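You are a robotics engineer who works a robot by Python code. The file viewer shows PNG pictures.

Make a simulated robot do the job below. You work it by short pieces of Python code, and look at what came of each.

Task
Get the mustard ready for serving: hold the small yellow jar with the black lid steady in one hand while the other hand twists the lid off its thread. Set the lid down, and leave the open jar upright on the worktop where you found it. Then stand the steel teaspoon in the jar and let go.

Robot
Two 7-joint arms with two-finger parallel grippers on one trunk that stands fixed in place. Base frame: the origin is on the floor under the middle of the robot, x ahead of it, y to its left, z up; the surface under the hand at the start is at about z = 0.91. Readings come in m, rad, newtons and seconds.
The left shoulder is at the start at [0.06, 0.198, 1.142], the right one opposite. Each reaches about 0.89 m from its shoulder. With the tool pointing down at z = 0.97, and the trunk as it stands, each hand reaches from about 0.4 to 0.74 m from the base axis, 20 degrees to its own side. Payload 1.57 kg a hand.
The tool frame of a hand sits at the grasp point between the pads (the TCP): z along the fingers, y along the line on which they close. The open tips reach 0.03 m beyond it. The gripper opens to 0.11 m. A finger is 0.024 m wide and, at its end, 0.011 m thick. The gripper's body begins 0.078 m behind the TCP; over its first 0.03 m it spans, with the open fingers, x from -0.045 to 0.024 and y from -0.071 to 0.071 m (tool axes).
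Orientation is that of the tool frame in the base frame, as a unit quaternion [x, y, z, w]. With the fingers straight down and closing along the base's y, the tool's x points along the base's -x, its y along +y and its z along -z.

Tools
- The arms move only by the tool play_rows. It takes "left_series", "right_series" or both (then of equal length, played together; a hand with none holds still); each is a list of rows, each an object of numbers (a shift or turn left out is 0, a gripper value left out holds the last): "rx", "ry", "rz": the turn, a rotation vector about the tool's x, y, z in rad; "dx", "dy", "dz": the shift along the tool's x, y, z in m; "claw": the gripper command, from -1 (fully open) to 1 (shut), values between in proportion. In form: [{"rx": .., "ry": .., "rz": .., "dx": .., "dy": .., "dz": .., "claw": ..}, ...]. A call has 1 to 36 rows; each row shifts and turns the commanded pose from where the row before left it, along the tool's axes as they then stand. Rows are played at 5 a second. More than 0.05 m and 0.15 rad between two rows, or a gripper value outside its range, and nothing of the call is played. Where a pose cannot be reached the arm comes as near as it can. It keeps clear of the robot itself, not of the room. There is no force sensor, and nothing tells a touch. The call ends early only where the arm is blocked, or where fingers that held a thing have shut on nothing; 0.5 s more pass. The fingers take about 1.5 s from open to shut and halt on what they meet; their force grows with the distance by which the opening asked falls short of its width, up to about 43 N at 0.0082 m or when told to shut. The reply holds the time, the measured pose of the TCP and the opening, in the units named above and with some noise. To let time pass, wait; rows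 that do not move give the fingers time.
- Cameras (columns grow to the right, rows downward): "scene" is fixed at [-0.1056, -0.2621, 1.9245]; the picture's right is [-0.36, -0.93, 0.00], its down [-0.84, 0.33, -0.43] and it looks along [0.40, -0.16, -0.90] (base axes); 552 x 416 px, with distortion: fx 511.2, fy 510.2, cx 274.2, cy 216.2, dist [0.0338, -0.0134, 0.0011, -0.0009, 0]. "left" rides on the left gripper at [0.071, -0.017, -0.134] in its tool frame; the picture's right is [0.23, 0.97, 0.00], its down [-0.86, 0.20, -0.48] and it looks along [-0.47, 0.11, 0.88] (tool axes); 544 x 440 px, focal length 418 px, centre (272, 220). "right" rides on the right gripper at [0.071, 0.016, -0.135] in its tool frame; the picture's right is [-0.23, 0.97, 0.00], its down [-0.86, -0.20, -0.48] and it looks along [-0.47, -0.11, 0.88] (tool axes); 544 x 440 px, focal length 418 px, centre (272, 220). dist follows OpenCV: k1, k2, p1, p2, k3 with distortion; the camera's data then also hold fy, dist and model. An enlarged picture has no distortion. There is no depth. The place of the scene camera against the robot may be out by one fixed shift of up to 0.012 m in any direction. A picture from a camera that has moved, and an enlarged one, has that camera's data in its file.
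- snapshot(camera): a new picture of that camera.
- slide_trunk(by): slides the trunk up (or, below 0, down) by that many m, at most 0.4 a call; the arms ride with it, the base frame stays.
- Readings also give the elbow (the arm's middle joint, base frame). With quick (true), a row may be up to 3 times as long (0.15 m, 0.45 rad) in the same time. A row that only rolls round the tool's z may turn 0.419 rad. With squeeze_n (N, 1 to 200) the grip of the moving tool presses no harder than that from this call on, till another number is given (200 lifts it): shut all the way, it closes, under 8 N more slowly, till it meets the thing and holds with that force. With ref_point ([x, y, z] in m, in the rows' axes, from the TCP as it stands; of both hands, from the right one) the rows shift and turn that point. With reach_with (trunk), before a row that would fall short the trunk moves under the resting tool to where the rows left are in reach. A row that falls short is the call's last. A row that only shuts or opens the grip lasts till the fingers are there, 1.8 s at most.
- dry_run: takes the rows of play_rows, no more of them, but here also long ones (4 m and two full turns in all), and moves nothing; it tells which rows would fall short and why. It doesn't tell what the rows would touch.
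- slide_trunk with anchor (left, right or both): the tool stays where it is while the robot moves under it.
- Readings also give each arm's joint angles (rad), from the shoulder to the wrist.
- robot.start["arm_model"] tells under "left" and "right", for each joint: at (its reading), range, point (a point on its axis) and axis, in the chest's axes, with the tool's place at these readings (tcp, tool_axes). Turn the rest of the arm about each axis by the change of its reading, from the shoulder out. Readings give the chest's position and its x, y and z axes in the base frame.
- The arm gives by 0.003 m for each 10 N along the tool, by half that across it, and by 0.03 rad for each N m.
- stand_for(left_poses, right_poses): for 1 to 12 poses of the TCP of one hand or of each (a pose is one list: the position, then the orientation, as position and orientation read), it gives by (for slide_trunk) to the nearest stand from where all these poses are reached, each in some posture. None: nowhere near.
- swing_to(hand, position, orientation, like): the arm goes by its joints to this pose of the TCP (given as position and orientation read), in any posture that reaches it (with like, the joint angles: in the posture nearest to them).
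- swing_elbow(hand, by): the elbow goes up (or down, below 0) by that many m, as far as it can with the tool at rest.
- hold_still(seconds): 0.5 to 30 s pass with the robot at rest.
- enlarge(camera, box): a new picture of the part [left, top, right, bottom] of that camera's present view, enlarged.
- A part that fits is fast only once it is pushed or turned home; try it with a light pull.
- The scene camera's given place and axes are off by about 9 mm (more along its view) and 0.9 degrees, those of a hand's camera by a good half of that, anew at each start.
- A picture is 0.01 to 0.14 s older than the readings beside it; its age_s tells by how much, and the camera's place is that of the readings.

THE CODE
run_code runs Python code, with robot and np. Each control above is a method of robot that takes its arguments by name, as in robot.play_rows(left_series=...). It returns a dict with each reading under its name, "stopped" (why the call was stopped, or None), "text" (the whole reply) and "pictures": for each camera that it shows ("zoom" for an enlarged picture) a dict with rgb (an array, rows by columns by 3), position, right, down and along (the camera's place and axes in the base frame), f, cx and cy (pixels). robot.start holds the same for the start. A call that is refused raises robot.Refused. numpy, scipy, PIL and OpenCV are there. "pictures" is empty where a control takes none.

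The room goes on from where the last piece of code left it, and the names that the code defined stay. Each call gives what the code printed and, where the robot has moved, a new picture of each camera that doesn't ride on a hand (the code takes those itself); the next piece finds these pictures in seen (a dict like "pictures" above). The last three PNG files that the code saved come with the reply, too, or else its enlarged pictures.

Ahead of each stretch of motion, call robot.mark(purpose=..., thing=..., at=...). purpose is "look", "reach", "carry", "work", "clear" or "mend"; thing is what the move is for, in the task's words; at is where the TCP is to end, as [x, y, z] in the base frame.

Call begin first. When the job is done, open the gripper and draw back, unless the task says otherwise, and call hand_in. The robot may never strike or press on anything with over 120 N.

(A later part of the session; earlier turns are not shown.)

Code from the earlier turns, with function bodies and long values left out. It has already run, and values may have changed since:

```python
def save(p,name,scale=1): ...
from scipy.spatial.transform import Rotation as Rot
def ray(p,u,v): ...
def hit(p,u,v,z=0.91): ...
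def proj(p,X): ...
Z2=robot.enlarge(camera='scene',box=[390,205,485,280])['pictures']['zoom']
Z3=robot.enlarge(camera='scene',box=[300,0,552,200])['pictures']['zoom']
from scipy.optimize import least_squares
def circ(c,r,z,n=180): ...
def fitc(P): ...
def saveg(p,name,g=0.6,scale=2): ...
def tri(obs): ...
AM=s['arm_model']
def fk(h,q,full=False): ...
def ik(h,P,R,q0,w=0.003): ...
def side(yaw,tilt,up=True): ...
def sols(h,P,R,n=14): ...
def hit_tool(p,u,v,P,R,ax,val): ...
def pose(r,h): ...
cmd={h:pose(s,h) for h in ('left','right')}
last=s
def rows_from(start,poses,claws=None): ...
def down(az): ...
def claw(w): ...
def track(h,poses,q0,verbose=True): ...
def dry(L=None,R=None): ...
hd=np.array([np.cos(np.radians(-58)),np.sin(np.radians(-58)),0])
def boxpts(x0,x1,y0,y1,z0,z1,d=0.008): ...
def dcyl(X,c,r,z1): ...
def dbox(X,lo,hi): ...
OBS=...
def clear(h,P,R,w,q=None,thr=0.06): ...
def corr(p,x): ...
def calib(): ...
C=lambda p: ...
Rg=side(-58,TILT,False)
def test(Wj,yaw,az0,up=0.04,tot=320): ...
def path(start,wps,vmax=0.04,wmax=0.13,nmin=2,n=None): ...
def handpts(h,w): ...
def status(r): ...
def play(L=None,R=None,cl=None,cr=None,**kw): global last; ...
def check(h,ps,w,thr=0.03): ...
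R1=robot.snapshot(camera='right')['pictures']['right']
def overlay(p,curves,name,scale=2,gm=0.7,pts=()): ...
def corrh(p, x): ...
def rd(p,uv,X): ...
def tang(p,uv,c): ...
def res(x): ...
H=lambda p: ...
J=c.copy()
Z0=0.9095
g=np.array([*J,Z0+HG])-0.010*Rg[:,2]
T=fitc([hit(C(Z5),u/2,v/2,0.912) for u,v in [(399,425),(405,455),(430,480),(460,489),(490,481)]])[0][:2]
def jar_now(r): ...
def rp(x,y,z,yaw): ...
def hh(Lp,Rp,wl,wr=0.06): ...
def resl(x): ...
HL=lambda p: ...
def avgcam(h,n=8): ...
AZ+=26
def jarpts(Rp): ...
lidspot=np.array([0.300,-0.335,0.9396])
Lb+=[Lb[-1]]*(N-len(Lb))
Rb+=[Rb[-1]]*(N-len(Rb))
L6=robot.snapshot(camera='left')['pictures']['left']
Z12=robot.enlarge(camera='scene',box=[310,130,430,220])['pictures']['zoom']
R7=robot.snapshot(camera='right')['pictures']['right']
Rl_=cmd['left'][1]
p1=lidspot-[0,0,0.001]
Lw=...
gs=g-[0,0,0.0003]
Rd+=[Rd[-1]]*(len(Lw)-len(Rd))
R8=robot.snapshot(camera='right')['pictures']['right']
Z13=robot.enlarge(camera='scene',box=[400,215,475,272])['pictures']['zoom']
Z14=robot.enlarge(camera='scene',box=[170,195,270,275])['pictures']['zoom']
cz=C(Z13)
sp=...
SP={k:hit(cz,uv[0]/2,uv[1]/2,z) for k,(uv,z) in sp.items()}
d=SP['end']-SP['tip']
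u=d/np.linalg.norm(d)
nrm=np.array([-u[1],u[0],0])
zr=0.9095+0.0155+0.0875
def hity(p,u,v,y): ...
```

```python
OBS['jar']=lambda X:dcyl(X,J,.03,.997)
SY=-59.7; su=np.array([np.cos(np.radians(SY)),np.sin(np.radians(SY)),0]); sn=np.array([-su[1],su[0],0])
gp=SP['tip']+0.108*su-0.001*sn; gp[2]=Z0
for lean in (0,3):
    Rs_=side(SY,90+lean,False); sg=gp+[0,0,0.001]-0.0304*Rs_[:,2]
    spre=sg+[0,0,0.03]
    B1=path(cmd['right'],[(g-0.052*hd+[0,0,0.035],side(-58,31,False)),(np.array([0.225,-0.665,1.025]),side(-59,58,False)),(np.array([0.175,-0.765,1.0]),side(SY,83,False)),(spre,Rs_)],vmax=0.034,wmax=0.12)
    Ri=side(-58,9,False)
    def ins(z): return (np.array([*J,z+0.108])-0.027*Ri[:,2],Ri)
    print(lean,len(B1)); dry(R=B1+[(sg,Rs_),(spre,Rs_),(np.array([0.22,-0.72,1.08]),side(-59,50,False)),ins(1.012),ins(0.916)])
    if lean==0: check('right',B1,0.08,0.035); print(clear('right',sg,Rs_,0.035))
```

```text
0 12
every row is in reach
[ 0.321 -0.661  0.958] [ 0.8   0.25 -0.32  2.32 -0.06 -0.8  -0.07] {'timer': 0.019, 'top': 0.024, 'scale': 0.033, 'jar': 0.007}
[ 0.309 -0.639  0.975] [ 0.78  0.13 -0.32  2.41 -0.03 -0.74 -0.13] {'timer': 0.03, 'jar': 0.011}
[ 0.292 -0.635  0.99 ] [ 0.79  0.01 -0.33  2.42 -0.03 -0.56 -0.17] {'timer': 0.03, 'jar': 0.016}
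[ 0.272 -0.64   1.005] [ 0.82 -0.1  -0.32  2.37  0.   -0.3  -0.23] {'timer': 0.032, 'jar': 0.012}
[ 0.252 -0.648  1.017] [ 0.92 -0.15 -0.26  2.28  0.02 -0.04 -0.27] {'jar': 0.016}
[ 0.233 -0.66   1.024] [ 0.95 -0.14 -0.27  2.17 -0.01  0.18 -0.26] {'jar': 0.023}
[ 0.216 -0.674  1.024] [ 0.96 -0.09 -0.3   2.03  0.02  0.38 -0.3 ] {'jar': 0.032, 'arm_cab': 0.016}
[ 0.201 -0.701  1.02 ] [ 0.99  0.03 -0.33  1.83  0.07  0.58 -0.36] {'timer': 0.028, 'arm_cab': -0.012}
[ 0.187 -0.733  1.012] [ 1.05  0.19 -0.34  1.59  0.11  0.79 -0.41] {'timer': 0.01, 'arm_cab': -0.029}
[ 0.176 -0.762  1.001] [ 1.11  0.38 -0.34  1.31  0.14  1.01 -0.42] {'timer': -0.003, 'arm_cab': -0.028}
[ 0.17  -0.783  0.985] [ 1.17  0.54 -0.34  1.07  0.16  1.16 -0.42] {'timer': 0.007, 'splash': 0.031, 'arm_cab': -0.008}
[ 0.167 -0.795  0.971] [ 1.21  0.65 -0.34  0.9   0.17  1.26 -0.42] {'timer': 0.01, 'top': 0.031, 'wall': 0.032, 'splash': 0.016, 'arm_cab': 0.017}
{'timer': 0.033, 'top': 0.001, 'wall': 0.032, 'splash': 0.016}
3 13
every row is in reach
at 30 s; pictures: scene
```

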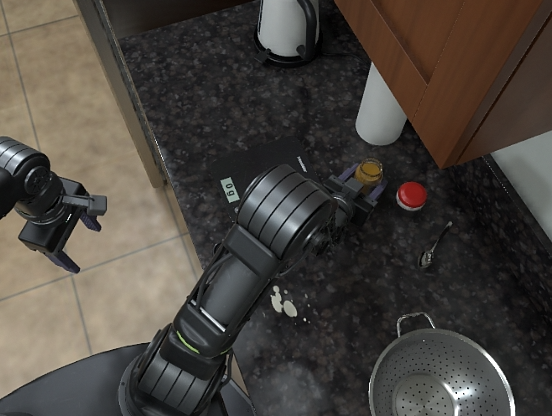

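```python
cabs=[hit(C(Z3),307,351,z) for z in np.arange(1.31,1.50,0.02)]
OBS['cab']=lambda X:np.min([dbox(X,[c_[0],-1,c_[2]],[1,c_[1],3]) for c_ in cabs],0)
OBS['wall']=lambda X:X[:,1]+.896; OBS['splash']=lambda X:dbox(X,[-1,-1,0],[1,-.879,1.05])
def handpts(h,w):
    o=w/2; P=[]
    for sg in(1,-1):
        P+= [boxpts(-.012,.012,sg*o,sg*(o+.013),0,.0304,.005),boxpts(-.012,.012,sg*o,sg*(o+.019),-.1,0,.005)]
    P+=[boxpts(-.024,.024,-.055,.055,-.13,-.078),boxpts(-.045,-.024,-.017,.017,-.11,-.078)]
    cy=.016 if h=='right' else -.017
    P+=[boxpts(.05,.088,cy-.018,cy+.018,-.155,-.127)]
    a=np.linspace(0,2*np.pi,24)
    for z in np.arange(-.29,-.13,.015):
        r=.04 if z>-.18 else .052
        P+=[np.stack([r*np.cos(a),r*np.sin(a),np.full(24,z)],1)]
    return np.vstack(P)
Rs_=side(SY,90,False); sg=gp+[0,0,0.001]-0.0304*Rs_[:,2]
spre=(sg+[0,0,0.022],Rs_)
B1=path(cmd['right'],[(g-0.056*hd+[0,0,0.024],side(-58,31,False)),(np.array([0.225,-0.625,0.985]),side(-59,52,False)),(np.array([0.165,-0.71,0.978]),side(SY,75,False)),spre],vmax=0.034,wmax=0.12)
def swivel(h,q,ang):
    P,R,pts,_=fk(h,q,True); axs=pts[5]-pts[1]; axs/=np.linalg.norm(axs); lo,hi=np.array(AM[h]['range']).T; q=np.array(q,float)
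    for a in np.linspace(0,ang,6)[1:]:
        e=pts[1]+Rot.from_rotvec(axs*a).apply(pts[3]-pts[1])
        def f(x):
            p,r,pp,_=fk(h,x,True); return np.r_[p-P,0.3*Rot.from_matrix(R.T@r).as_rotvec(),0.1*(pp[3]-e)]
        q=least_squares(f,q,bounds=(lo,hi)).x
    return q
ws=[0.08]*3+[0.07,0.06,0.05,0.04]+[0.035]*20
for ang in (0,0.35,0.6):
    q=swivel('right',last['right_joint angles'],ang); print('swivel',ang,q.round(2),fk('right',q,True)[2][3])
    for (p,r_),w_ in zip(B1+[(sg,Rs_)],ws):
        q=track('right',[(p,r_)],q,False); print('  ',p.round(3),q.round(2),fk('right',q,True)[2][3].round(2),clear('right',p,r_,w_,q,0.05))
```

```text
swivel 0 [ 0.81  0.31 -0.31  2.26 -0.07 -0.82 -0.05] [ 0.1396 -0.3887  1.3731]
   [ 0.321 -0.66   0.956] [ 0.8   0.26 -0.32  2.32 -0.06 -0.81 -0.07] [ 0.13 -0.38  1.38] {'timer': 0.019, 'top': 0.021, 'scale': 0.03, 'jar': 0.007}
   [ 0.307 -0.636  0.968] [ 0.78  0.15 -0.32  2.42 -0.04 -0.77 -0.12] [ 0.11 -0.36  1.4 ] {'timer': 0.03, 'top': 0.032, 'scale': 0.027, 'jar': 0.013}
   [ 0.287 -0.629  0.976] [ 0.8   0.04 -0.33  2.44 -0.06 -0.61 -0.14] [ 0.08 -0.34  1.42] {'timer': 0.034, 'top': 0.038, 'scale': 0.033, 'jar': 0.021}
   [ 0.261 -0.626  0.981] [ 0.82 -0.06 -0.35  2.43 -0.08 -0.38 -0.16] [ 0.06 -0.32  1.43] {'timer': 0.042, 'top': 0.042, 'scale': 0.05, 'jar': 0.028}
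   [ 0.236 -0.625  0.985] [ 0.83 -0.13 -0.39  2.39 -0.11 -0.16 -0.16] [ 0.05 -0.31  1.43] {'top': 0.044, 'jar': 0.043}
   [ 0.214 -0.628  0.985] [ 0.75 -0.15 -0.5   2.31 -0.11  0.05 -0.21] [ 0.04 -0.31  1.43] {'top': 0.043}
   [ 0.19  -0.651  0.983] [ 0.69 -0.09 -0.63  2.16  0.09  0.26 -0.42] [ 0.05 -0.32  1.43] {'top': 0.041}
   [ 0.171 -0.683  0.981] [ 0.76  0.05 -0.65  1.95  0.22  0.48 -0.55] [ 0.08 -0.35  1.41] {'timer': 0.046, 'top': 0.038, 'cab': 0.04, 'arm_cab': 0.034}
   [ 0.165 -0.715  0.977] [ 0.83  0.22 -0.65  1.71  0.27  0.7  -0.56] [ 0.11 -0.38  1.39] {'timer': 0.032, 'top': 0.035, 'cab': 0.039, 'arm_cab': 0.0}
   [ 0.165 -0.747  0.972] [ 0.91  0.39 -0.63  1.44  0.31  0.91 -0.55] [ 0.13 -0.41  1.35] {'timer': 0.022, 'top': 0.031, 'cab': 0.043, 'arm_cab': -0.02}
   [ 0.166 -0.776  0.967] [ 1.01  0.57 -0.61  1.14  0.34  1.12 -0.53] [ 0.14 -0.44  1.31] {'timer': 0.023, 'top': 0.026, 'arm_cab': -0.021}
   [ 0.167 -0.795  0.963] [ 1.09  0.7  -0.6   0.91  0.36  1.27 -0.5 ] [ 0.15 -0.47  1.27] {'timer': 0.031, 'top': 0.022, 'wall': 0.05, 'splash': 0.036, 'arm_cab': -0.009, 'arm_wall': 0.041}
   [ 0.167 -0.795  0.941] [ 1.09  0.73 -0.59  0.93  0.37  1.22 -0.51] [ 0.15 -0.47  1.27] {'timer': 0.031, 'top': 0.0, 'wall': 0.05, 'splash': 0.036, 'arm_cab': 0.003, 'arm_wall': 0.041}
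swivel 0.35 [ 1.78  0.39  0.73  2.26  0.04 -0.81 -0.47] [ 0.0549 -0.4269  1.3511]
   [ 0.321 -0.66   0.956] [ 1.79  0.32  0.74  2.32  0.05 -0.81 -0.44] [ 0.06 -0.41  1.36] {'timer': 0.019, 'top': 0.021, 'scale': 0.03, 'jar': 0.007}
   [ 0.307 -0.636  0.968] [ 1.83  0.2   0.76  2.42  0.05 -0.77 -0.35] [ 0.06 -0.38  1.39] {'timer': 0.03, 'top': 0.032, 'scale': 0.027, 'jar': 0.013}
   [ 0.287 -0.629  0.976] [ 1.87  0.05  0.75  2.44 -0.01 -0.61 -0.22] [ 0.07 -0.35  1.41] {'timer': 0.034, 'top': 0.038, 'scale': 0.033, 'jar': 0.021}
   [ 0.261 -0.626  0.981] [ 1.86 -0.08  0.67  2.43 -0.21 -0.39  0.01] [ 0.08 -0.31  1.43] {'timer': 0.042, 'top': 0.042, 'scale': 0.05, 'jar': 0.028}
   [ 0.236 -0.625  0.985] [ 1.68 -0.13  0.43  2.39 -0.6  -0.2   0.38] [ 0.08 -0.3   1.43] {'top': 0.044, 'jar': 0.043}
   [ 0.214 -0.628  0.985] [ 0.67 -0.16 -0.58  2.31 -0.42  0.05  0.1 ] [ 0.03 -0.31  1.43] {'top': 0.043}
   [ 0.19  -0.651  0.983] [ 0.43 -0.12 -0.88  2.16 -0.07  0.26 -0.29] [ 0.04 -0.32  1.42] {'top': 0.041}
   [ 0.171 -0.683  0.981] [ 0.55  0.06 -0.86  1.95  0.26  0.48 -0.58] [ 0.08 -0.35  1.41] {'timer': 0.046, 'top': 0.038, 'cab': 0.04, 'arm_cab': 0.033}
   [ 0.165 -0.715  0.977] [ 0.68  0.25 -0.83  1.71  0.36  0.71 -0.62] [ 0.12 -0.38  1.39] {'timer': 0.032, 'top': 0.035, 'cab': 0.039, 'arm_cab': -0.0}
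   [ 0.165 -0.747  0.972] [ 0.8   0.43 -0.79  1.44  0.41  0.93 -0.62] [ 0.15 -0.41  1.35] {'timer': 0.022, 'top': 0.031, 'cab': 0.043, 'arm_cab': -0.019}
   [ 0.166 -0.776  0.967] [ 0.93  0.61 -0.76  1.14  0.45  1.14 -0.58] [ 0.16 -0.44  1.31] {'timer': 0.023, 'top': 0.026, 'arm_cab': -0.018}
   [ 0.167 -0.795  0.963] [ 1.03  0.73 -0.74  0.91  0.47  1.29 -0.55] [ 0.16 -0.46  1.27] {'timer': 0.031, 'top': 0.022, 'wall': 0.05, 'splash': 0.036, 'arm_cab': -0.005, 'arm_wall': 0.041}
   [ 0.167 -0.795  0.941] [ 1.03  0.76 -0.73  0.93  0.49  1.24 -0.55] [ 0.16 -0.47  1.26] {'timer': 0.031, 'top': 0.0, 'wall': 0.05, 'splash': 0.036, 'arm_cab': 0.007, 'arm_wall': 0.041}
swivel 0.6 [ 2.09  0.57  1.1   2.26  0.12 -0.83 -0.76] [-0.0009 -0.4467  1.317 ]
   [ 0.321 -0.66   0.956] [ 2.13  0.52  1.14  2.32  0.14 -0.83 -0.73] [-0.   -0.44  1.33] {'timer': 0.019, 'top': 0.021, 'scale': 0.03, 'jar': 0.007}
   [ 0.307 -0.636  0.968] [ 2.25  0.39  1.23  2.42  0.16 -0.79 -0.65] [ 0.01 -0.41  1.36] {'timer': 0.03, 'top': 0.032, 'scale': 0.027, 'jar': 0.013}
   [ 0.287 -0.629  0.976] [ 2.25  0.09  1.15  2.44  0.03 -0.61 -0.3 ] [ 0.06 -0.35  1.41] {'timer': 0.034, 'top': 0.038, 'scale': 0.033, 'jar': 0.021}
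   [ 0.261 -0.626  0.981] [ 2.16 -0.1   0.96  2.43 -0.28 -0.4   0.1 ] [ 0.09 -0.31  1.43] {'timer': 0.042, 'top': 0.042, 'scale': 0.05, 'jar': 0.028}
   [ 0.236 -0.625  0.985] [ 1.93 -0.15  0.66  2.39 -0.73 -0.22  0.53] [ 0.09 -0.29  1.44] {'top': 0.044, 'jar': 0.043}
   [ 0.214 -0.628  0.985] [ 2.06 -0.18  0.72  2.31 -1.77 -0.19  1.55] [ 0.09 -0.29  1.44] {'top': 0.043}
   [ 0.19  -0.651  0.983] [ 2.25 -0.11  0.86  2.16 -2.53 -0.3   2.26] [ 0.09 -0.31  1.43] {'top': 0.041}
   [ 0.171 -0.683  0.981] [ 0.51  0.07 -0.91  1.95 -2.86 -0.49  2.54] [ 0.08 -0.35  1.41] {'timer': 0.046, 'top': 0.038, 'cab': 0.04, 'arm_cab': 0.033}
   [ 0.165 -0.715  0.977] [ 0.65  0.26 -0.87  1.71 -2.76 -0.72  2.5 ] [ 0.12 -0.38  1.39] {'timer': 0.032, 'top': 0.035, 'cab': 0.039, 'arm_cab': -0.0}
   [ 0.165 -0.747  0.972] [ 0.78  0.44 -0.83  1.44 -2.7  -0.94  2.51] [ 0.15 -0.41  1.35] {'timer': 0.022, 'top': 0.031, 'cab': 0.043, 'arm_cab': -0.018}
   [ 0.166 -0.776  0.967] [ 0.92  0.62 -0.79  1.14 -2.67 -1.15  2.55] [ 0.16 -0.44  1.3 ] {'timer': 0.023, 'top': 0.026, 'arm_cab': -0.017}
   [ 0.167 -0.795  0.963] [ 1.01  0.74 -0.77  0.91 -2.64 -1.29  2.59] [ 0.16 -0.46  1.27] {'timer': 0.031, 'top': 0.022, 'wall': 0.05, 'splash': 0.036, 'arm_cab': -0.004, 'arm_wall': 0.041}
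   [ 0.167 -0.795  0.941] [ 1.02  0.77 -0.76  0.93 -2.63 -1.25  2.58] [ 0.16 -0.47  1.26] {'timer': 0.031, 'top': 0.0, 'wall': 0.05, 'splash': 0.036, 'arm_cab': 0.008, 'arm_wall': 0.041}
at 30 s; pictures: none, as the robot has not moved
```

```python
qtop=track('right',[spre],[1.4,0.65,0,0.91,0,1.25,-0.4])
def armcab(q):
    pts=fk('right',q,True)[2]; A=np.vstack([np.linspace(pts[1],pts[3],8),np.linspace(pts[3],pts[4],4),np.linspace(pts[4],pts[5],14)])
    return np.array([dbox(A,[c_[0],-1,c_[2]],[1,c_[1],3]).min()-0.055 for c_ in cabs[::2]]).round(3)
for ang in (0,0.4,0.6,0.8,1.0):
    q=swivel('right',qtop,ang); print(ang,q.round(2),fk('right',q,True)[2][3].round(3),armcab(q))
    qg=track('right',[(sg,Rs_)],q,False); print('   grasp',qg.round(2),armcab(qg))
qe=swivel('right',qtop,0.7)
for mid in [(g-0.06*hd+[0,0,0.035],side(-58,31,False)),(np.array([0.262,-0.628,1.0]),side(-59,42,False)),(np.array([0.215,-0.64,1.0]),side(-59,55,False))]:
    qm=track('right',path(cmd['right'],[mid]),last['right_joint angles'],False); print('mid',qm.round(2))
    for t in np.linspace(0,1,11):
        q=qm+(qe-qm)*t; P,R=fk('right',q); print('  ',round(t,2),P.round(3),clear('right',P,R,.04,q,0.04),armcab(q).min())
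```

```text
[ 0.167 -0.795  0.963] [ 1.36  0.65 -0.03  0.91 -0.05  1.24 -0.33] err 0.0000 elb [ 0.1  -0.47  1.28]
0 [ 1.36  0.65 -0.03  0.91 -0.05  1.24 -0.33] [ 0.104 -0.472  1.28 ] [-0.008  0.02   0.055  0.095  0.135]
   grasp [ 1.36  0.67 -0.03  0.93 -0.05  1.2  -0.33] [0.004 0.031 0.068 0.106 0.145]
0.4 [ 1.64  0.69  0.55  0.91 -0.46  1.28 -0.16] [ 0.063 -0.481  1.27 ] [0.013 0.037 0.067 0.105 0.144]
   grasp [ 1.64  0.72  0.54  0.93 -0.47  1.24 -0.15] [0.024 0.048 0.08  0.117 0.155]
0.6 [ 1.75  0.75  0.81  0.91 -0.66  1.33 -0.09] [ 0.045 -0.485  1.259] [0.025 0.052 0.081 0.116 0.155]
   grasp [ 1.75  0.78  0.8   0.93 -0.68  1.29 -0.08] [0.039 0.064 0.094 0.129 0.167]
0.8 [ 1.83  0.82  1.04  0.91 -0.86  1.39 -0.02] [ 0.03  -0.489  1.244] [0.035 0.067 0.098 0.132 0.169]
   grasp [ 1.83  0.85  1.03  0.93 -0.87  1.35 -0.02] [0.051 0.081 0.111 0.145 0.182]
1.0 [ 1.85  0.86  1.13  0.91 -0.94  1.41 -0.  ] [ 0.024 -0.491  1.237] [0.039 0.072 0.105 0.139 0.175]
   grasp [ 1.85  0.89  1.12  0.93 -0.95  1.38  0.01] [0.056 0.087 0.119 0.152 0.189]
mid [ 0.79  0.06 -0.32  2.46 -0.04 -0.71 -0.15]
   0.0 [ 0.296 -0.627  0.983] {'jar': 0.012} 0.137
   0.1 [ 0.329 -0.64   0.962] {'top': 0.024, 'scale': 0.03, 'jar': -0.023} 0.122
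   0.2 [ 0.353 -0.652  0.943] {'top': 0.002, 'scale': 0.026, 'jar': -0.027} 0.106
   0.3 [ 0.369 -0.663  0.927] {'top': -0.015, 'scale': 0.03, 'jar': -0.027} 0.091
   0.4 [ 0.376 -0.677  0.917] {'top': -0.026, 'scale': 0.034, 'jar': -0.029} 0.076
   0.5 [ 0.372 -0.695  0.912] {'timer': 0.031, 'top': -0.032, 'jar': -0.029} 0.058
   0.6 [ 0.358 -0.716  0.913] {'timer': 0.007, 'top': -0.03, 'jar': -0.018, 'arm_cab': 0.035} 0.039
   0.7 [ 0.33 -0.74  0.92] {'timer': -0.002, 'top': -0.023, 'jar': -0.022, 'arm_cab': 0.02} 0.024
   0.8 [ 0.289 -0.764  0.931] {'timer': -0.014, 'top': -0.011, 'jar': 0.006, 'arm_cab': 0.008} 0.013
   0.9 [ 0.234 -0.784  0.946] {'timer': -0.029, 'top': 0.004, 'arm_cab': 0.009} 0.013
   1.0 [ 0.167 -0.795  0.963] {'timer': 0.028, 'top': 0.022, 'splash': 0.036, 'arm_cab': 0.025} 0.03
mid [ 0.84 -0.12 -0.3   2.42  0.02 -0.31 -0.25]
   0.0 [ 0.262 -0.628  1.   ] {'jar': 0.025} 0.137
   0.1 [ 0.289 -0.643  0.989] {'timer': 0.036, 'jar': 0.003} 0.118
   0.2 [ 0.311 -0.655  0.977] {'timer': 0.039, 'top': 0.034, 'jar': -0.011} 0.096
   0.3 [ 0.327 -0.667  0.965] {'timer': 0.038, 'top': 0.02, 'jar': -0.019} 0.074
   0.4 [ 0.335 -0.68   0.955] {'timer': 0.033, 'top': 0.01, 'jar': -0.017} 0.054
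   0.5 [ 0.335 -0.696  0.948] {'timer': 0.023, 'top': 0.003, 'jar': -0.018, 'arm_cab': 0.032} 0.036
   0.6 [ 0.326 -0.716  0.946] {'timer': 0.004, 'top': 0.001, 'jar': -0.028, 'arm_cab': 0.015} 0.02
   0.7 [ 0.306 -0.738  0.947] {'timer': -0.016, 'top': 0.003, 'jar': -0.014, 'arm_cab': 0.003} 0.008
   0.8 [ 0.273 -0.76   0.951] {'timer': -0.016, 'top': 0.008, 'jar': 0.024, 'arm_cab': -0.003} 0.001
   0.9 [ 0.227 -0.781  0.957] {'timer': -0.023, 'top': 0.015, 'arm_cab': 0.002} 0.006
   1.0 [ 0.167 -0.795  0.963] {'timer': 0.028, 'top': 0.022, 'splash': 0.036, 'arm_cab': 0.025} 0.03
mid [ 0.65 -0.18 -0.59  2.27 -0.29  0.1  -0.04]
   0.0 [ 0.215 -0.64   1.   ] {} 0.1
   0.1 [ 0.228 -0.661  1.001] {'timer': 0.031, 'jar': 0.038} 0.073
   0.2 [ 0.242 -0.679  0.997] {'timer': 0.008, 'jar': 0.023} 0.052
   0.3 [ 0.256 -0.694  0.99 ] {'timer': -0.006, 'cab': 0.034, 'jar': 0.012, 'arm_cab': 0.032} 0.036
   0.4 [ 0.267 -0.707  0.98 ] {'timer': -0.017, 'top': 0.031, 'cab': 0.04, 'jar': 0.001, 'arm_cab': 0.019} 0.024
   0.5 [ 0.274 -0.72   0.971] {'timer': -0.028, 'top': 0.022, 'jar': -0.005, 'arm_cab': 0.009} 0.014
   0.6 [ 0.274 -0.734  0.964] {'timer': -0.031, 'top': 0.016, 'jar': -0.0, 'arm_cab': 0.001} 0.006
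   0.7 [ 0.265 -0.749  0.959] {'timer': -0.018, 'top': 0.013, 'jar': 0.017, 'arm_cab': -0.004} -0.001
   0.8 [ 0.246 -0.765  0.958] {'timer': -0.031, 'top': 0.013, 'jar': 0.04, 'arm_cab': -0.008} -0.003
   0.9 [ 0.213 -0.781  0.96 ] {'timer': -0.018, 'top': 0.017, 'arm_cab': -0.0} 0.003
   1.0 [ 0.167 -0.795  0.963] {'timer': 0.028, 'top': 0.022, 'splash': 0.036, 'arm_cab': 0.025} 0.03
at 30 s; pictures: none, as the robot has not moved
```

```python
CH0=np.array(last['chest position'])
spre=(sg+[0,0,0.02],Rs_)
B1=path(cmd['right'],[(g-0.056*hd+[0,0,0.02],side(-58,31,False)),(np.array([0.21,-0.63,0.972]),side(-59,50,False)),(np.array([0.158,-0.735,0.966]),side(SY,74,False)),spre],vmax=0.034,wmax=0.12)
for dz in (0,-0.05,-0.08,-0.1):
    CH=CH0+[0,0,dz]; q=track('right',[cmd['right']],last['right_joint angles'],False); print('trunk',dz,q.round(2))
    for (p,r_),w_ in zip(B1+[(sg,Rs_)],ws):
        q=track('right',[(p,r_)],q,False); print('  ',p.round(3),q.round(2),fk('right',q,True)[2][3].round(2),armcab(q)[:3], clear('right',p,r_,w_,None,0.03) if dz==0 else '')
    if dz in(0,-0.08):
        track('right',[ins(1.012),ins(0.916)],[0.8,-0.1,-0.3,2.3,0,-0.8,-0.1])
CH=CH0.copy()
```

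```text
trunk 0 [ 0.81  0.32 -0.31  2.25 -0.08 -0.83 -0.04]
   [ 0.322 -0.66   0.955] [ 0.8   0.26 -0.31  2.32 -0.05 -0.82 -0.08] [ 0.13 -0.38  1.38] [0.143 0.129 0.126] {'timer': 0.02, 'top': 0.02, 'scale': 0.029, 'jar': 0.006}
   [ 0.308 -0.635  0.965] [ 0.78  0.16 -0.32  2.42 -0.03 -0.78 -0.12] [ 0.11 -0.36  1.4 ] [0.158 0.142 0.133] {'top': 0.03, 'scale': 0.024, 'jar': 0.012}
   [ 0.285 -0.63   0.969] [ 0.8   0.07 -0.34  2.45 -0.08 -0.64 -0.12] [ 0.09 -0.35  1.41] [0.16  0.147 0.135] {'jar': 0.019}
   [ 0.25  -0.63   0.971] [ 0.84 -0.03 -0.38  2.44 -0.19 -0.43 -0.07] [ 0.07 -0.33  1.42] [0.155 0.146 0.137] {'jar': 0.03}
   [ 0.218 -0.63   0.972] [ 0.81 -0.1  -0.48  2.41 -0.39 -0.23  0.07] [ 0.05 -0.32  1.43] [0.143 0.139 0.134] {}
   [ 0.196 -0.637  0.972] [ 0.38 -0.16 -0.92  2.32 -0.46 -0.01  0.08] [ 0.02 -0.32  1.43] [0.121 0.121 0.121] {'top': 0.03}
   [ 0.177 -0.666  0.97 ] [-0.11 -0.2  -1.41  2.15 -0.4   0.22 -0.05] [ 0.01 -0.34  1.41] [0.084 0.089 0.094] {'top': 0.028}
   [ 0.163 -0.704  0.968] [-0.54 -0.33 -1.79  1.91 -0.56  0.49  0.03] [-0.01 -0.38  1.38] [0.052 0.063 0.075] {'top': 0.025}
   [ 0.158 -0.737  0.966] [-0.8  -0.47 -1.95  1.66 -0.66  0.75  0.06] [-0.02 -0.42  1.35] [0.036 0.053 0.07 ] {'timer': 0.03, 'top': 0.023}
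   [ 0.159 -0.762  0.964] [-1.01 -0.59 -2.05  1.4  -0.72  1.    0.04] [-0.01 -0.45  1.31] [0.032 0.053 0.074] {'timer': 0.027, 'top': 0.022}
   [ 0.162 -0.783  0.962] [-1.2  -0.71 -2.12  1.13 -0.77  1.22  0.  ] [ 0.01 -0.48  1.28] [0.031 0.058 0.084] {'timer': 0.029, 'top': 0.021}
   [ 0.167 -0.795  0.961] [-1.32 -0.8  -2.17  0.93 -0.8   1.36 -0.04] [ 0.03 -0.49  1.25] [0.033 0.063 0.093] {'top': 0.02}
   [ 0.167 -0.795  0.941] [-1.33 -0.82 -2.18  0.95 -0.81  1.32 -0.03] [ 0.03 -0.49  1.24] [0.047 0.075 0.104] {'top': 0.0}
[ 0.319 -0.663  1.124] [ 0.78 -0.12 -0.27  2.44 -0.05 -0.89 -0.18] err 0.0000 elb [ 0.05 -0.31  1.43]
[ 0.319 -0.663  1.028] [ 0.85  0.23 -0.28  2.4  -0.1  -1.21 -0.07] err 0.0000 elb [ 0.12 -0.38  1.39]
trunk -0.05 [ 0.78  0.15 -0.31  2.29 -0.04 -0.69 -0.11]
   [ 0.322 -0.66   0.955] [ 0.77  0.08 -0.31  2.35 -0.01 -0.67 -0.16] [ 0.1  -0.35  1.36] [0.164 0.154 0.151] 
   [ 0.308 -0.635  0.965] [ 0.76 -0.03 -0.3   2.44  0.04 -0.62 -0.22] [ 0.07 -0.33  1.37] [0.18  0.169 0.162] 
   [ 0.285 -0.63   0.969] [ 0.79 -0.12 -0.31  2.45  0.03 -0.47 -0.25] [ 0.05 -0.31  1.38] [0.18  0.173 0.167] 
   [ 0.25  -0.63   0.971] [ 0.81 -0.21 -0.36  2.43 -0.02 -0.25 -0.26] [ 0.03 -0.29  1.39] [0.17  0.169 0.168] 
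   [ 0.218 -0.63   0.972] [ 0.81 -0.27 -0.42  2.39 -0.05 -0.04 -0.28] [ 0.02 -0.28  1.39] [0.153 0.157 0.161] 
   [ 0.196 -0.637  0.972] [ 0.82 -0.26 -0.46  2.29 -0.06  0.15 -0.3 ] [ 0.02 -0.28  1.39] [0.127 0.135 0.142] 
   [ 0.177 -0.666  0.97 ] [ 0.77 -0.16 -0.57  2.11  0.05  0.35 -0.42] [ 0.03 -0.31  1.38] [0.088 0.099 0.11 ] 
   [ 0.163 -0.704  0.968] [ 0.82  0.01 -0.61  1.87  0.19  0.56 -0.54] [ 0.07 -0.34  1.37] [0.05  0.062 0.077] 
   [ 0.158 -0.737  0.966] [ 0.88  0.18 -0.61  1.62  0.25  0.78 -0.56] [ 0.1  -0.38  1.34] [0.019 0.036 0.057] 
   [ 0.159 -0.762  0.964] [ 0.95  0.36 -0.6   1.35  0.28  1.01 -0.54] [ 0.12 -0.41  1.31] [0.002 0.027 0.054] 
   [ 0.162 -0.783  0.962] [ 1.03  0.52 -0.59  1.08  0.3   1.22 -0.51] [ 0.14 -0.44  1.27] [0.004 0.035 0.066] 
   [ 0.167 -0.795  0.961] [ 1.09  0.64 -0.58  0.86  0.32  1.36 -0.48] [ 0.14 -0.46  1.24] [0.015 0.049 0.084] 
   [ 0.167 -0.795  0.941] [ 1.09  0.66 -0.57  0.9   0.32  1.31 -0.49] [ 0.14 -0.46  1.24] [0.026 0.058 0.094] 
trunk -0.08 [ 0.77  0.06 -0.3   2.29 -0.01 -0.61 -0.16]
   [ 0.322 -0.66   0.955] [ 0.76 -0.02 -0.28  2.35  0.05 -0.58 -0.23] [ 0.07 -0.33  1.34] [0.177 0.17  0.168] 
   [ 0.308 -0.635  0.965] [ 0.77 -0.13 -0.26  2.43  0.12 -0.52 -0.31] [ 0.05 -0.31  1.35] [0.193 0.186 0.181] 
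   [ 0.285 -0.63   0.969] [ 0.81 -0.22 -0.26  2.44  0.14 -0.37 -0.36] [ 0.03 -0.29  1.36] [0.191 0.189 0.187] 
   [ 0.25  -0.63   0.971] [ 0.89 -0.29 -0.27  2.41  0.13 -0.15 -0.4 ] [ 0.02 -0.27  1.36] [0.177 0.181 0.185] 
   [ 0.218 -0.63   0.972] [ 0.96 -0.33 -0.26  2.36  0.11  0.06 -0.41] [ 0.01 -0.26  1.36] [0.156 0.165 0.174] 
   [ 0.196 -0.637  0.972] [ 1.02 -0.31 -0.26  2.26  0.07  0.25 -0.4 ] [ 0.02 -0.26  1.36] [0.128 0.141 0.153] 
   [ 0.177 -0.666  0.97 ] [ 1.03 -0.2  -0.31  2.08  0.09  0.44 -0.44] [ 0.04 -0.29  1.36] [0.09  0.105 0.121] 
   [ 0.163 -0.704  0.968] [ 1.05 -0.04 -0.35  1.84  0.12  0.64 -0.48] [ 0.06 -0.33  1.34] [0.054 0.071 0.089] 
   [ 0.158 -0.737  0.966] [ 1.08  0.12 -0.36  1.58  0.14  0.85 -0.47] [ 0.08 -0.37  1.32] [0.027 0.047 0.07 ] 
   [ 0.159 -0.762  0.964] [ 1.12  0.3  -0.37  1.31  0.14  1.06 -0.45] [ 0.1  -0.41  1.29] [0.012 0.038 0.067] 
   [ 0.162 -0.783  0.962] [ 1.16  0.47 -0.37  1.03  0.15  1.27 -0.43] [ 0.12 -0.44  1.25] [0.014 0.046 0.079] 
   [ 0.167 -0.795  0.961] [ 1.27  0.58 -0.2   0.81  0.06  1.41 -0.37] [ 0.11 -0.46  1.22] [0.025 0.06  0.097] 
   [ 0.167 -0.795  0.941] [ 1.27  0.59 -0.2   0.84  0.06  1.37 -0.37] [ 0.11 -0.46  1.22] [0.035 0.069 0.105] 
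[ 0.319 -0.663  1.124] [ 0.82 -0.34 -0.16  2.38  0.06 -0.61 -0.29] err 0.0000 elb [ 0.01 -0.26  1.36]
[ 0.319 -0.663  1.028] [ 0.85 -0.06 -0.22  2.44 -0.07 -0.95 -0.15] err 0.0000 elb [ 0.07 -0.32  1.35]
trunk -0.1 [ 0.78 -0.01 -0.28  2.29  0.03 -0.55 -0.21]
   [ 0.322 -0.66   0.955] [ 0.77 -0.08 -0.26  2.35  0.1  -0.52 -0.28] [ 0.06 -0.32  1.33] [0.186 0.182 0.18 ] 
   [ 0.308 -0.635  0.965] [ 0.8  -0.19 -0.21  2.43  0.18 -0.46 -0.37] [ 0.04 -0.29  1.34] [0.201 0.198 0.195] 
   [ 0.285 -0.63   0.969] [ 0.86 -0.27 -0.2   2.43  0.22 -0.3  -0.44] [ 0.02 -0.27  1.34] [0.197 0.199 0.2  ] 
   [ 0.25  -0.63   0.971] [ 0.97 -0.34 -0.18  2.39  0.22 -0.08 -0.47] [ 0.02 -0.25  1.34] [0.18  0.187 0.195] 
   [ 0.218 -0.63   0.972] [ 1.06 -0.37 -0.17  2.34  0.18  0.13 -0.47] [ 0.02 -0.24  1.35] [0.157 0.169 0.181] 
   [ 0.196 -0.637  0.972] [ 1.13 -0.34 -0.15  2.24  0.13  0.31 -0.44] [ 0.03 -0.25  1.35] [0.128 0.144 0.159] 
   [ 0.177 -0.666  0.97 ] [ 1.16 -0.23 -0.19  2.05  0.12  0.5  -0.45] [ 0.04 -0.28  1.34] [0.091 0.109 0.127] 
   [ 0.163 -0.704  0.968] [ 1.18 -0.07 -0.22  1.81  0.11  0.69 -0.46] [ 0.06 -0.32  1.33] [0.057 0.076 0.097] 
   [ 0.158 -0.737  0.966] [ 1.2   0.1  -0.23  1.55  0.1   0.9  -0.44] [ 0.08 -0.36  1.3 ] [0.032 0.054 0.079] 
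   [ 0.159 -0.762  0.964] [ 1.21  0.27 -0.24  1.28  0.08  1.11 -0.41] [ 0.09 -0.4   1.27] [0.019 0.046 0.076] 
   [ 0.162 -0.783  0.962] [ 1.23  0.45 -0.24  0.98  0.08  1.32 -0.4 ] [ 0.11 -0.44  1.23] [0.022 0.056 0.09 ] 
   [ 0.167 -0.795  0.961] [ 1.3   0.53 -0.12  0.84  0.    1.41 -0.35] [ 0.11 -0.46  1.21] [0.031 0.067 0.103] 
   [ 0.167 -0.795  0.941] [ 1.31  0.58 -0.12  0.81  0.    1.41 -0.35] [ 0.11 -0.46  1.2 ] [0.045 0.08  0.116]
at 30 s; pictures: none, as the robot has not moved
```

```python
r=dry(R=B1+[(sg,Rs_)])
if 'every row' in r['text']:
    robot.mark(purpose='clear',thing='open jar',at=B1[1][0].tolist())
    r=play(R=[cmd['right']],cr=[claw(0.082)])
    robot.mark(purpose='reach',thing='steel teaspoon',at=sg.tolist())
    r=play(R=B1[:8],cr=[None]*3+[claw(0.06),claw(0.04)]+[claw(0.032)]*3)
    CH=np.array(last['chest position']); print(armcab(last['right_joint angles']))
    R9=robot.snapshot(camera='right')['pictures']['right']; PR9=pose(last,'right')
    overlay(H(R9),[],'a.png',gm=0.6,pts=list(SP.values()))
    Z15=robot.enlarge(camera='scene',box=[335,145,435,220])['pictures']['zoom']
    overlay(C(Z15),[circ(J,.0296,.913),circ(J,.0222,.997)],'b.png')
    q=last['right_joint angles']
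    for p,r_ in B1[8:]+[(sg,Rs_)]:
        q=track('right',[(p,r_)],q,False); print('  ',p.round(3),q.round(2),fk('right',q,True)[2][3].round(2),armcab(q)[:3])
```

```text
every row is in reach
left [ 0.3288 -0.0982  1.122 ] dP [-0.0012  0.0018  0.002 ] dR [0.    0.    0.002] w 0.0707 q [-1.339, 0.426, -0.503, 1.801, -0.033, 1.225, 1.73] elb [0.1131, 0.1483, 1.4424]
right [ 0.3285 -0.6754  0.9483] dP [0.0002 0.0027 0.0006] dR [ 0.001 -0.001 -0.001] w 0.0823 q [0.812, 0.318, -0.314, 2.26, -0.073, -0.831, -0.047] elb [0.1428, -0.3922, 1.3718]
t 30.3 stopped None chest [0.0017, -0.0019, 1.1416]
left [ 0.3292 -0.0964  1.1206] dP [-0.0008  0.0036  0.0006] dR [0.    0.    0.003] w 0.0707 q [-1.339, 0.424, -0.504, 1.806, -0.033, 1.222, 1.73] elb [0.1104, 0.1489, 1.4448]
right [ 0.1619 -0.7022  0.9706] dP [-0.0012  0.0014  0.0026] dR [ 0.001 -0.001  0.001] w 0.0324 q [-0.471, -0.499, -1.614, 1.911, -0.881, 0.592, 0.26] elb [-0.0558, -0.3868, 1.3591]
t 33.2 stopped None chest [0.0012, -0.0015, 1.1416]
[0.058 0.075 0.092 0.11  0.127]
   [ 0.158 -0.737  0.966] [-0.72 -0.61 -1.76  1.65 -0.89  0.85  0.19] [-0.05 -0.42  1.33] [0.046 0.068 0.09 ]
   [ 0.159 -0.762  0.964] [-0.94 -0.71 -1.86  1.39 -0.9   1.08  0.13] [-0.03 -0.45  1.29] [0.041 0.067 0.094]
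   [ 0.162 -0.783  0.962] [-1.14 -0.8  -1.94  1.12 -0.93  1.29  0.06] [-0.   -0.48  1.26] [0.039 0.07  0.101]
   [ 0.167 -0.795  0.961] [-1.28 -0.86 -2.    0.92 -0.95  1.41  0.  ] [ 0.02 -0.49  1.24] [0.04  0.074 0.107]
   [ 0.167 -0.795  0.941] [-1.28 -0.89 -2.01  0.94 -0.96  1.38  0.01] [ 0.02 -0.49  1.23] [0.056 0.087 0.119]
at 33 s; pictures: scene, a.png, b.png
```

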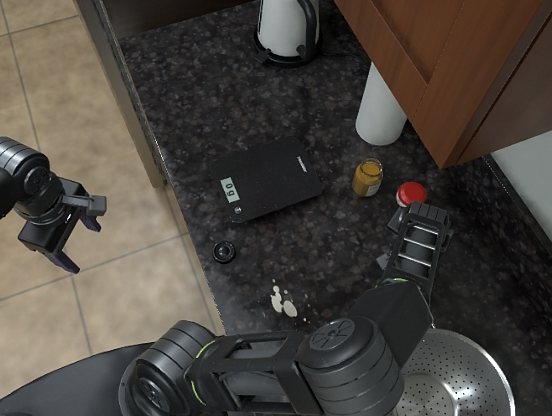

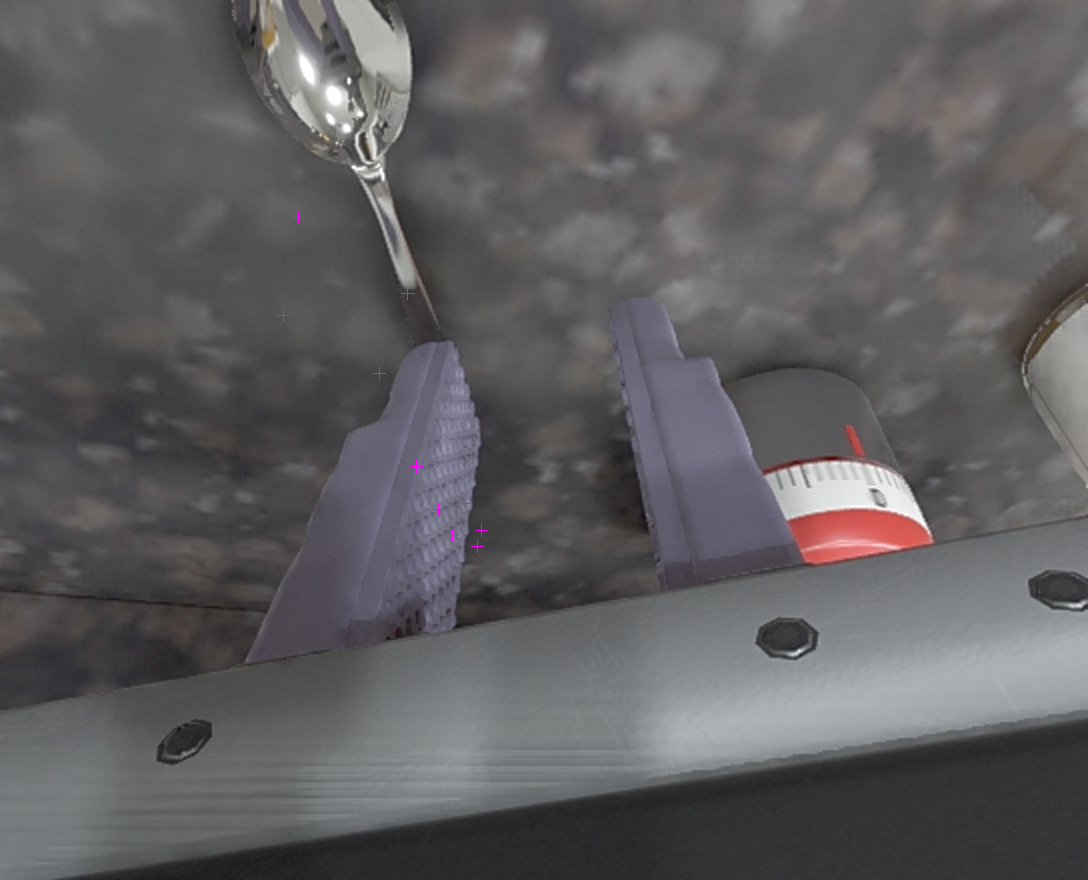

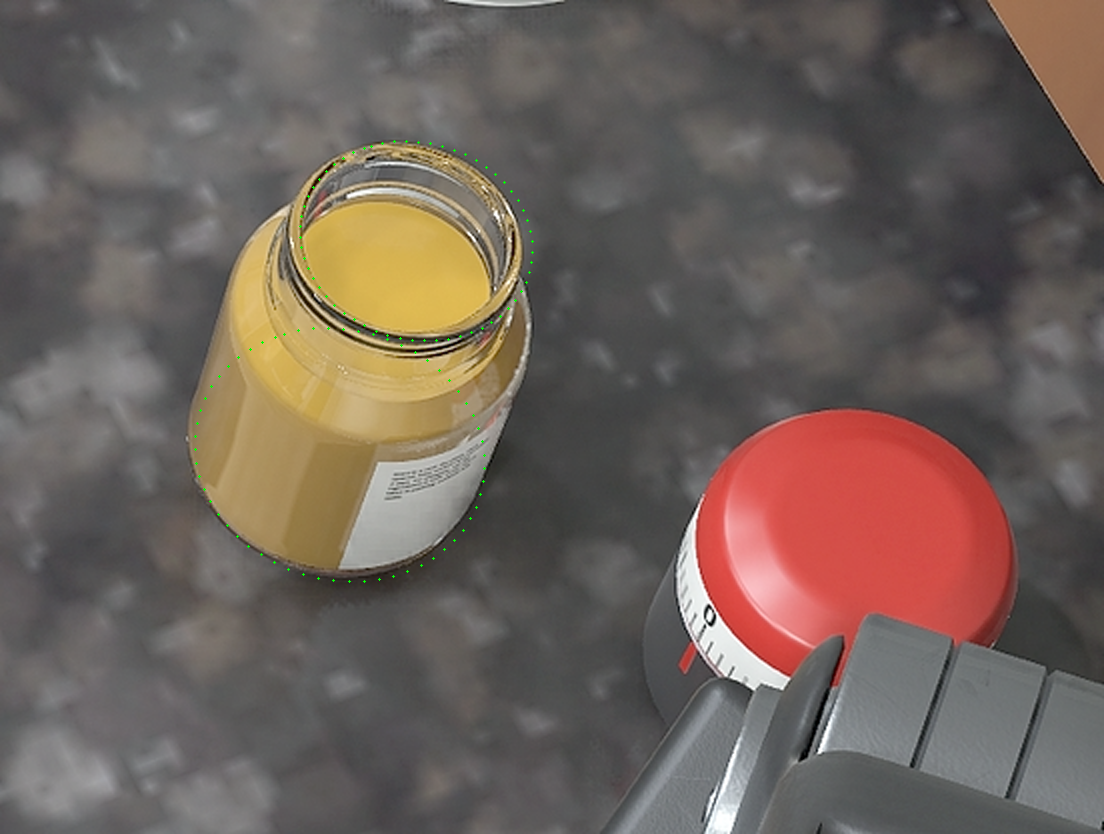

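```python
print({a:b for a,b in R9.items() if a!='rgb'})
for n,uv,z in (('neck',(368,172),.918),('bl',(232,10),.918),('br',(411,60),.918),('h',(425,338),.915),('foot',(0,590),.91),('foot2',(265,610),.91)): print(n,hit(H(R9),uv[0]/2,uv[1]/2,z))
R10=robot.snapshot(camera='right')['pictures']['right']
overlay(H(R10),[circ(T,.03,.912),circ(J,.0296,.913)],'a.png',gm=0.6,pts=list(SP.values()))
Z16=robot.enlarge(camera='scene',box=[340,190,490,310])['pictures']['zoom']
overlay(C(Z16),[],'b.png',gm=0.55,pts=list(SP.values()))
```

```text
{'position': array([ 0.1163, -0.5942,  1.0654]), 'right': array([0.9452, 0.3142, 0.0888]), 'down': array([ 0.1372, -0.629 ,  0.7652]), 'along': array([ 0.2963, -0.7111, -0.6377]), 'f': 418.2, 'cx': 272.0, 'cy': 220.0, 'age_s': 0.1}
neck [ 0.125 -0.687  0.918]
bl [ 0.0988 -0.663   0.918 ]
br [ 0.1286 -0.6631  0.918 ]
h [ 0.1455 -0.7298  0.915 ]
foot [ 0.0352 -0.8772  0.91  ]
foot2 [ 0.119  -0.8772  0.91  ]
at 33 s; pictures: a.png, b.png
```

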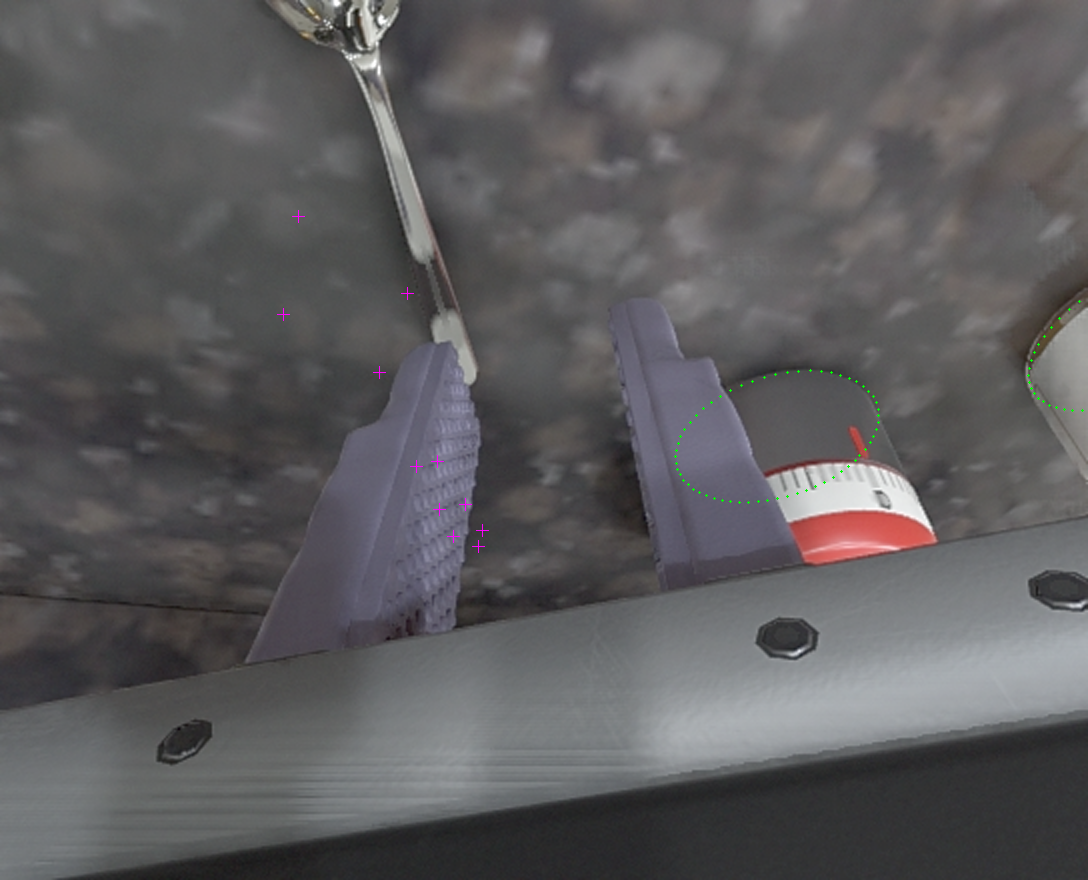

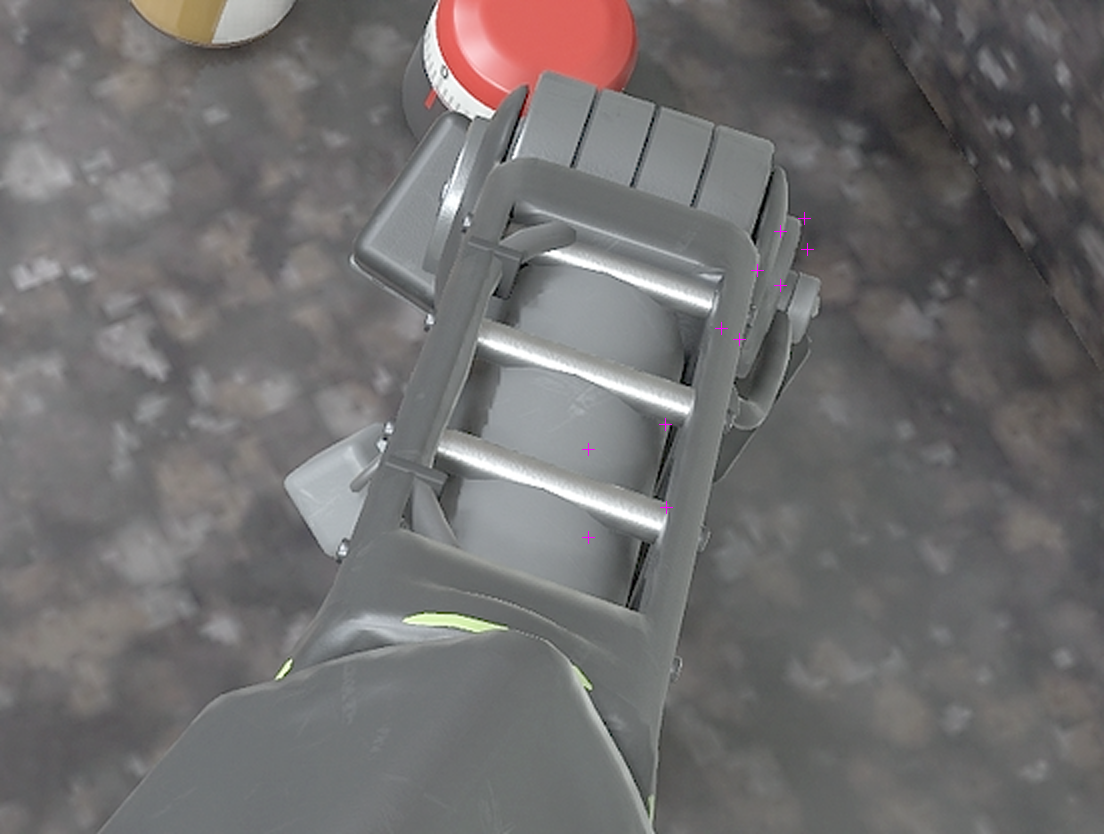

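```python
Ra=robot.snapshot(camera='right')['pictures']['right']
r=robot.hold_still(seconds=1.0); last=r; status(r)
Rb_=robot.snapshot(camera='right')['pictures']['right']
saveg(Ra,'a.png'); saveg(Rb_,'b.png')
R11=robot.enlarge(camera='right',box=[100,0,350,205])['pictures']['zoom']; saveg(R11,'c.png')
```

```text
left [ 0.3269 -0.0973  1.1212] dP [-0.0031  0.0027  0.0012] dR [0.    0.    0.002] w 0.0707 q [-1.339, 0.424, -0.504, 1.805, -0.033, 1.223, 1.73] elb [0.1104, 0.1489, 1.4448]
right [ 0.1619 -0.7027  0.9703] dP [-0.0012  0.0009  0.0023] dR [ 0.001 -0.004  0.001] w 0.0324 q [-0.473, -0.501, -1.614, 1.911, -0.881, 0.592, 0.26] elb [-0.0558, -0.3868, 1.3591]
t 34.4 stopped None chest [-0.0004, -0.002, 1.1417]
at 34 s; pictures: scene, a.png, b.png, c.png
```

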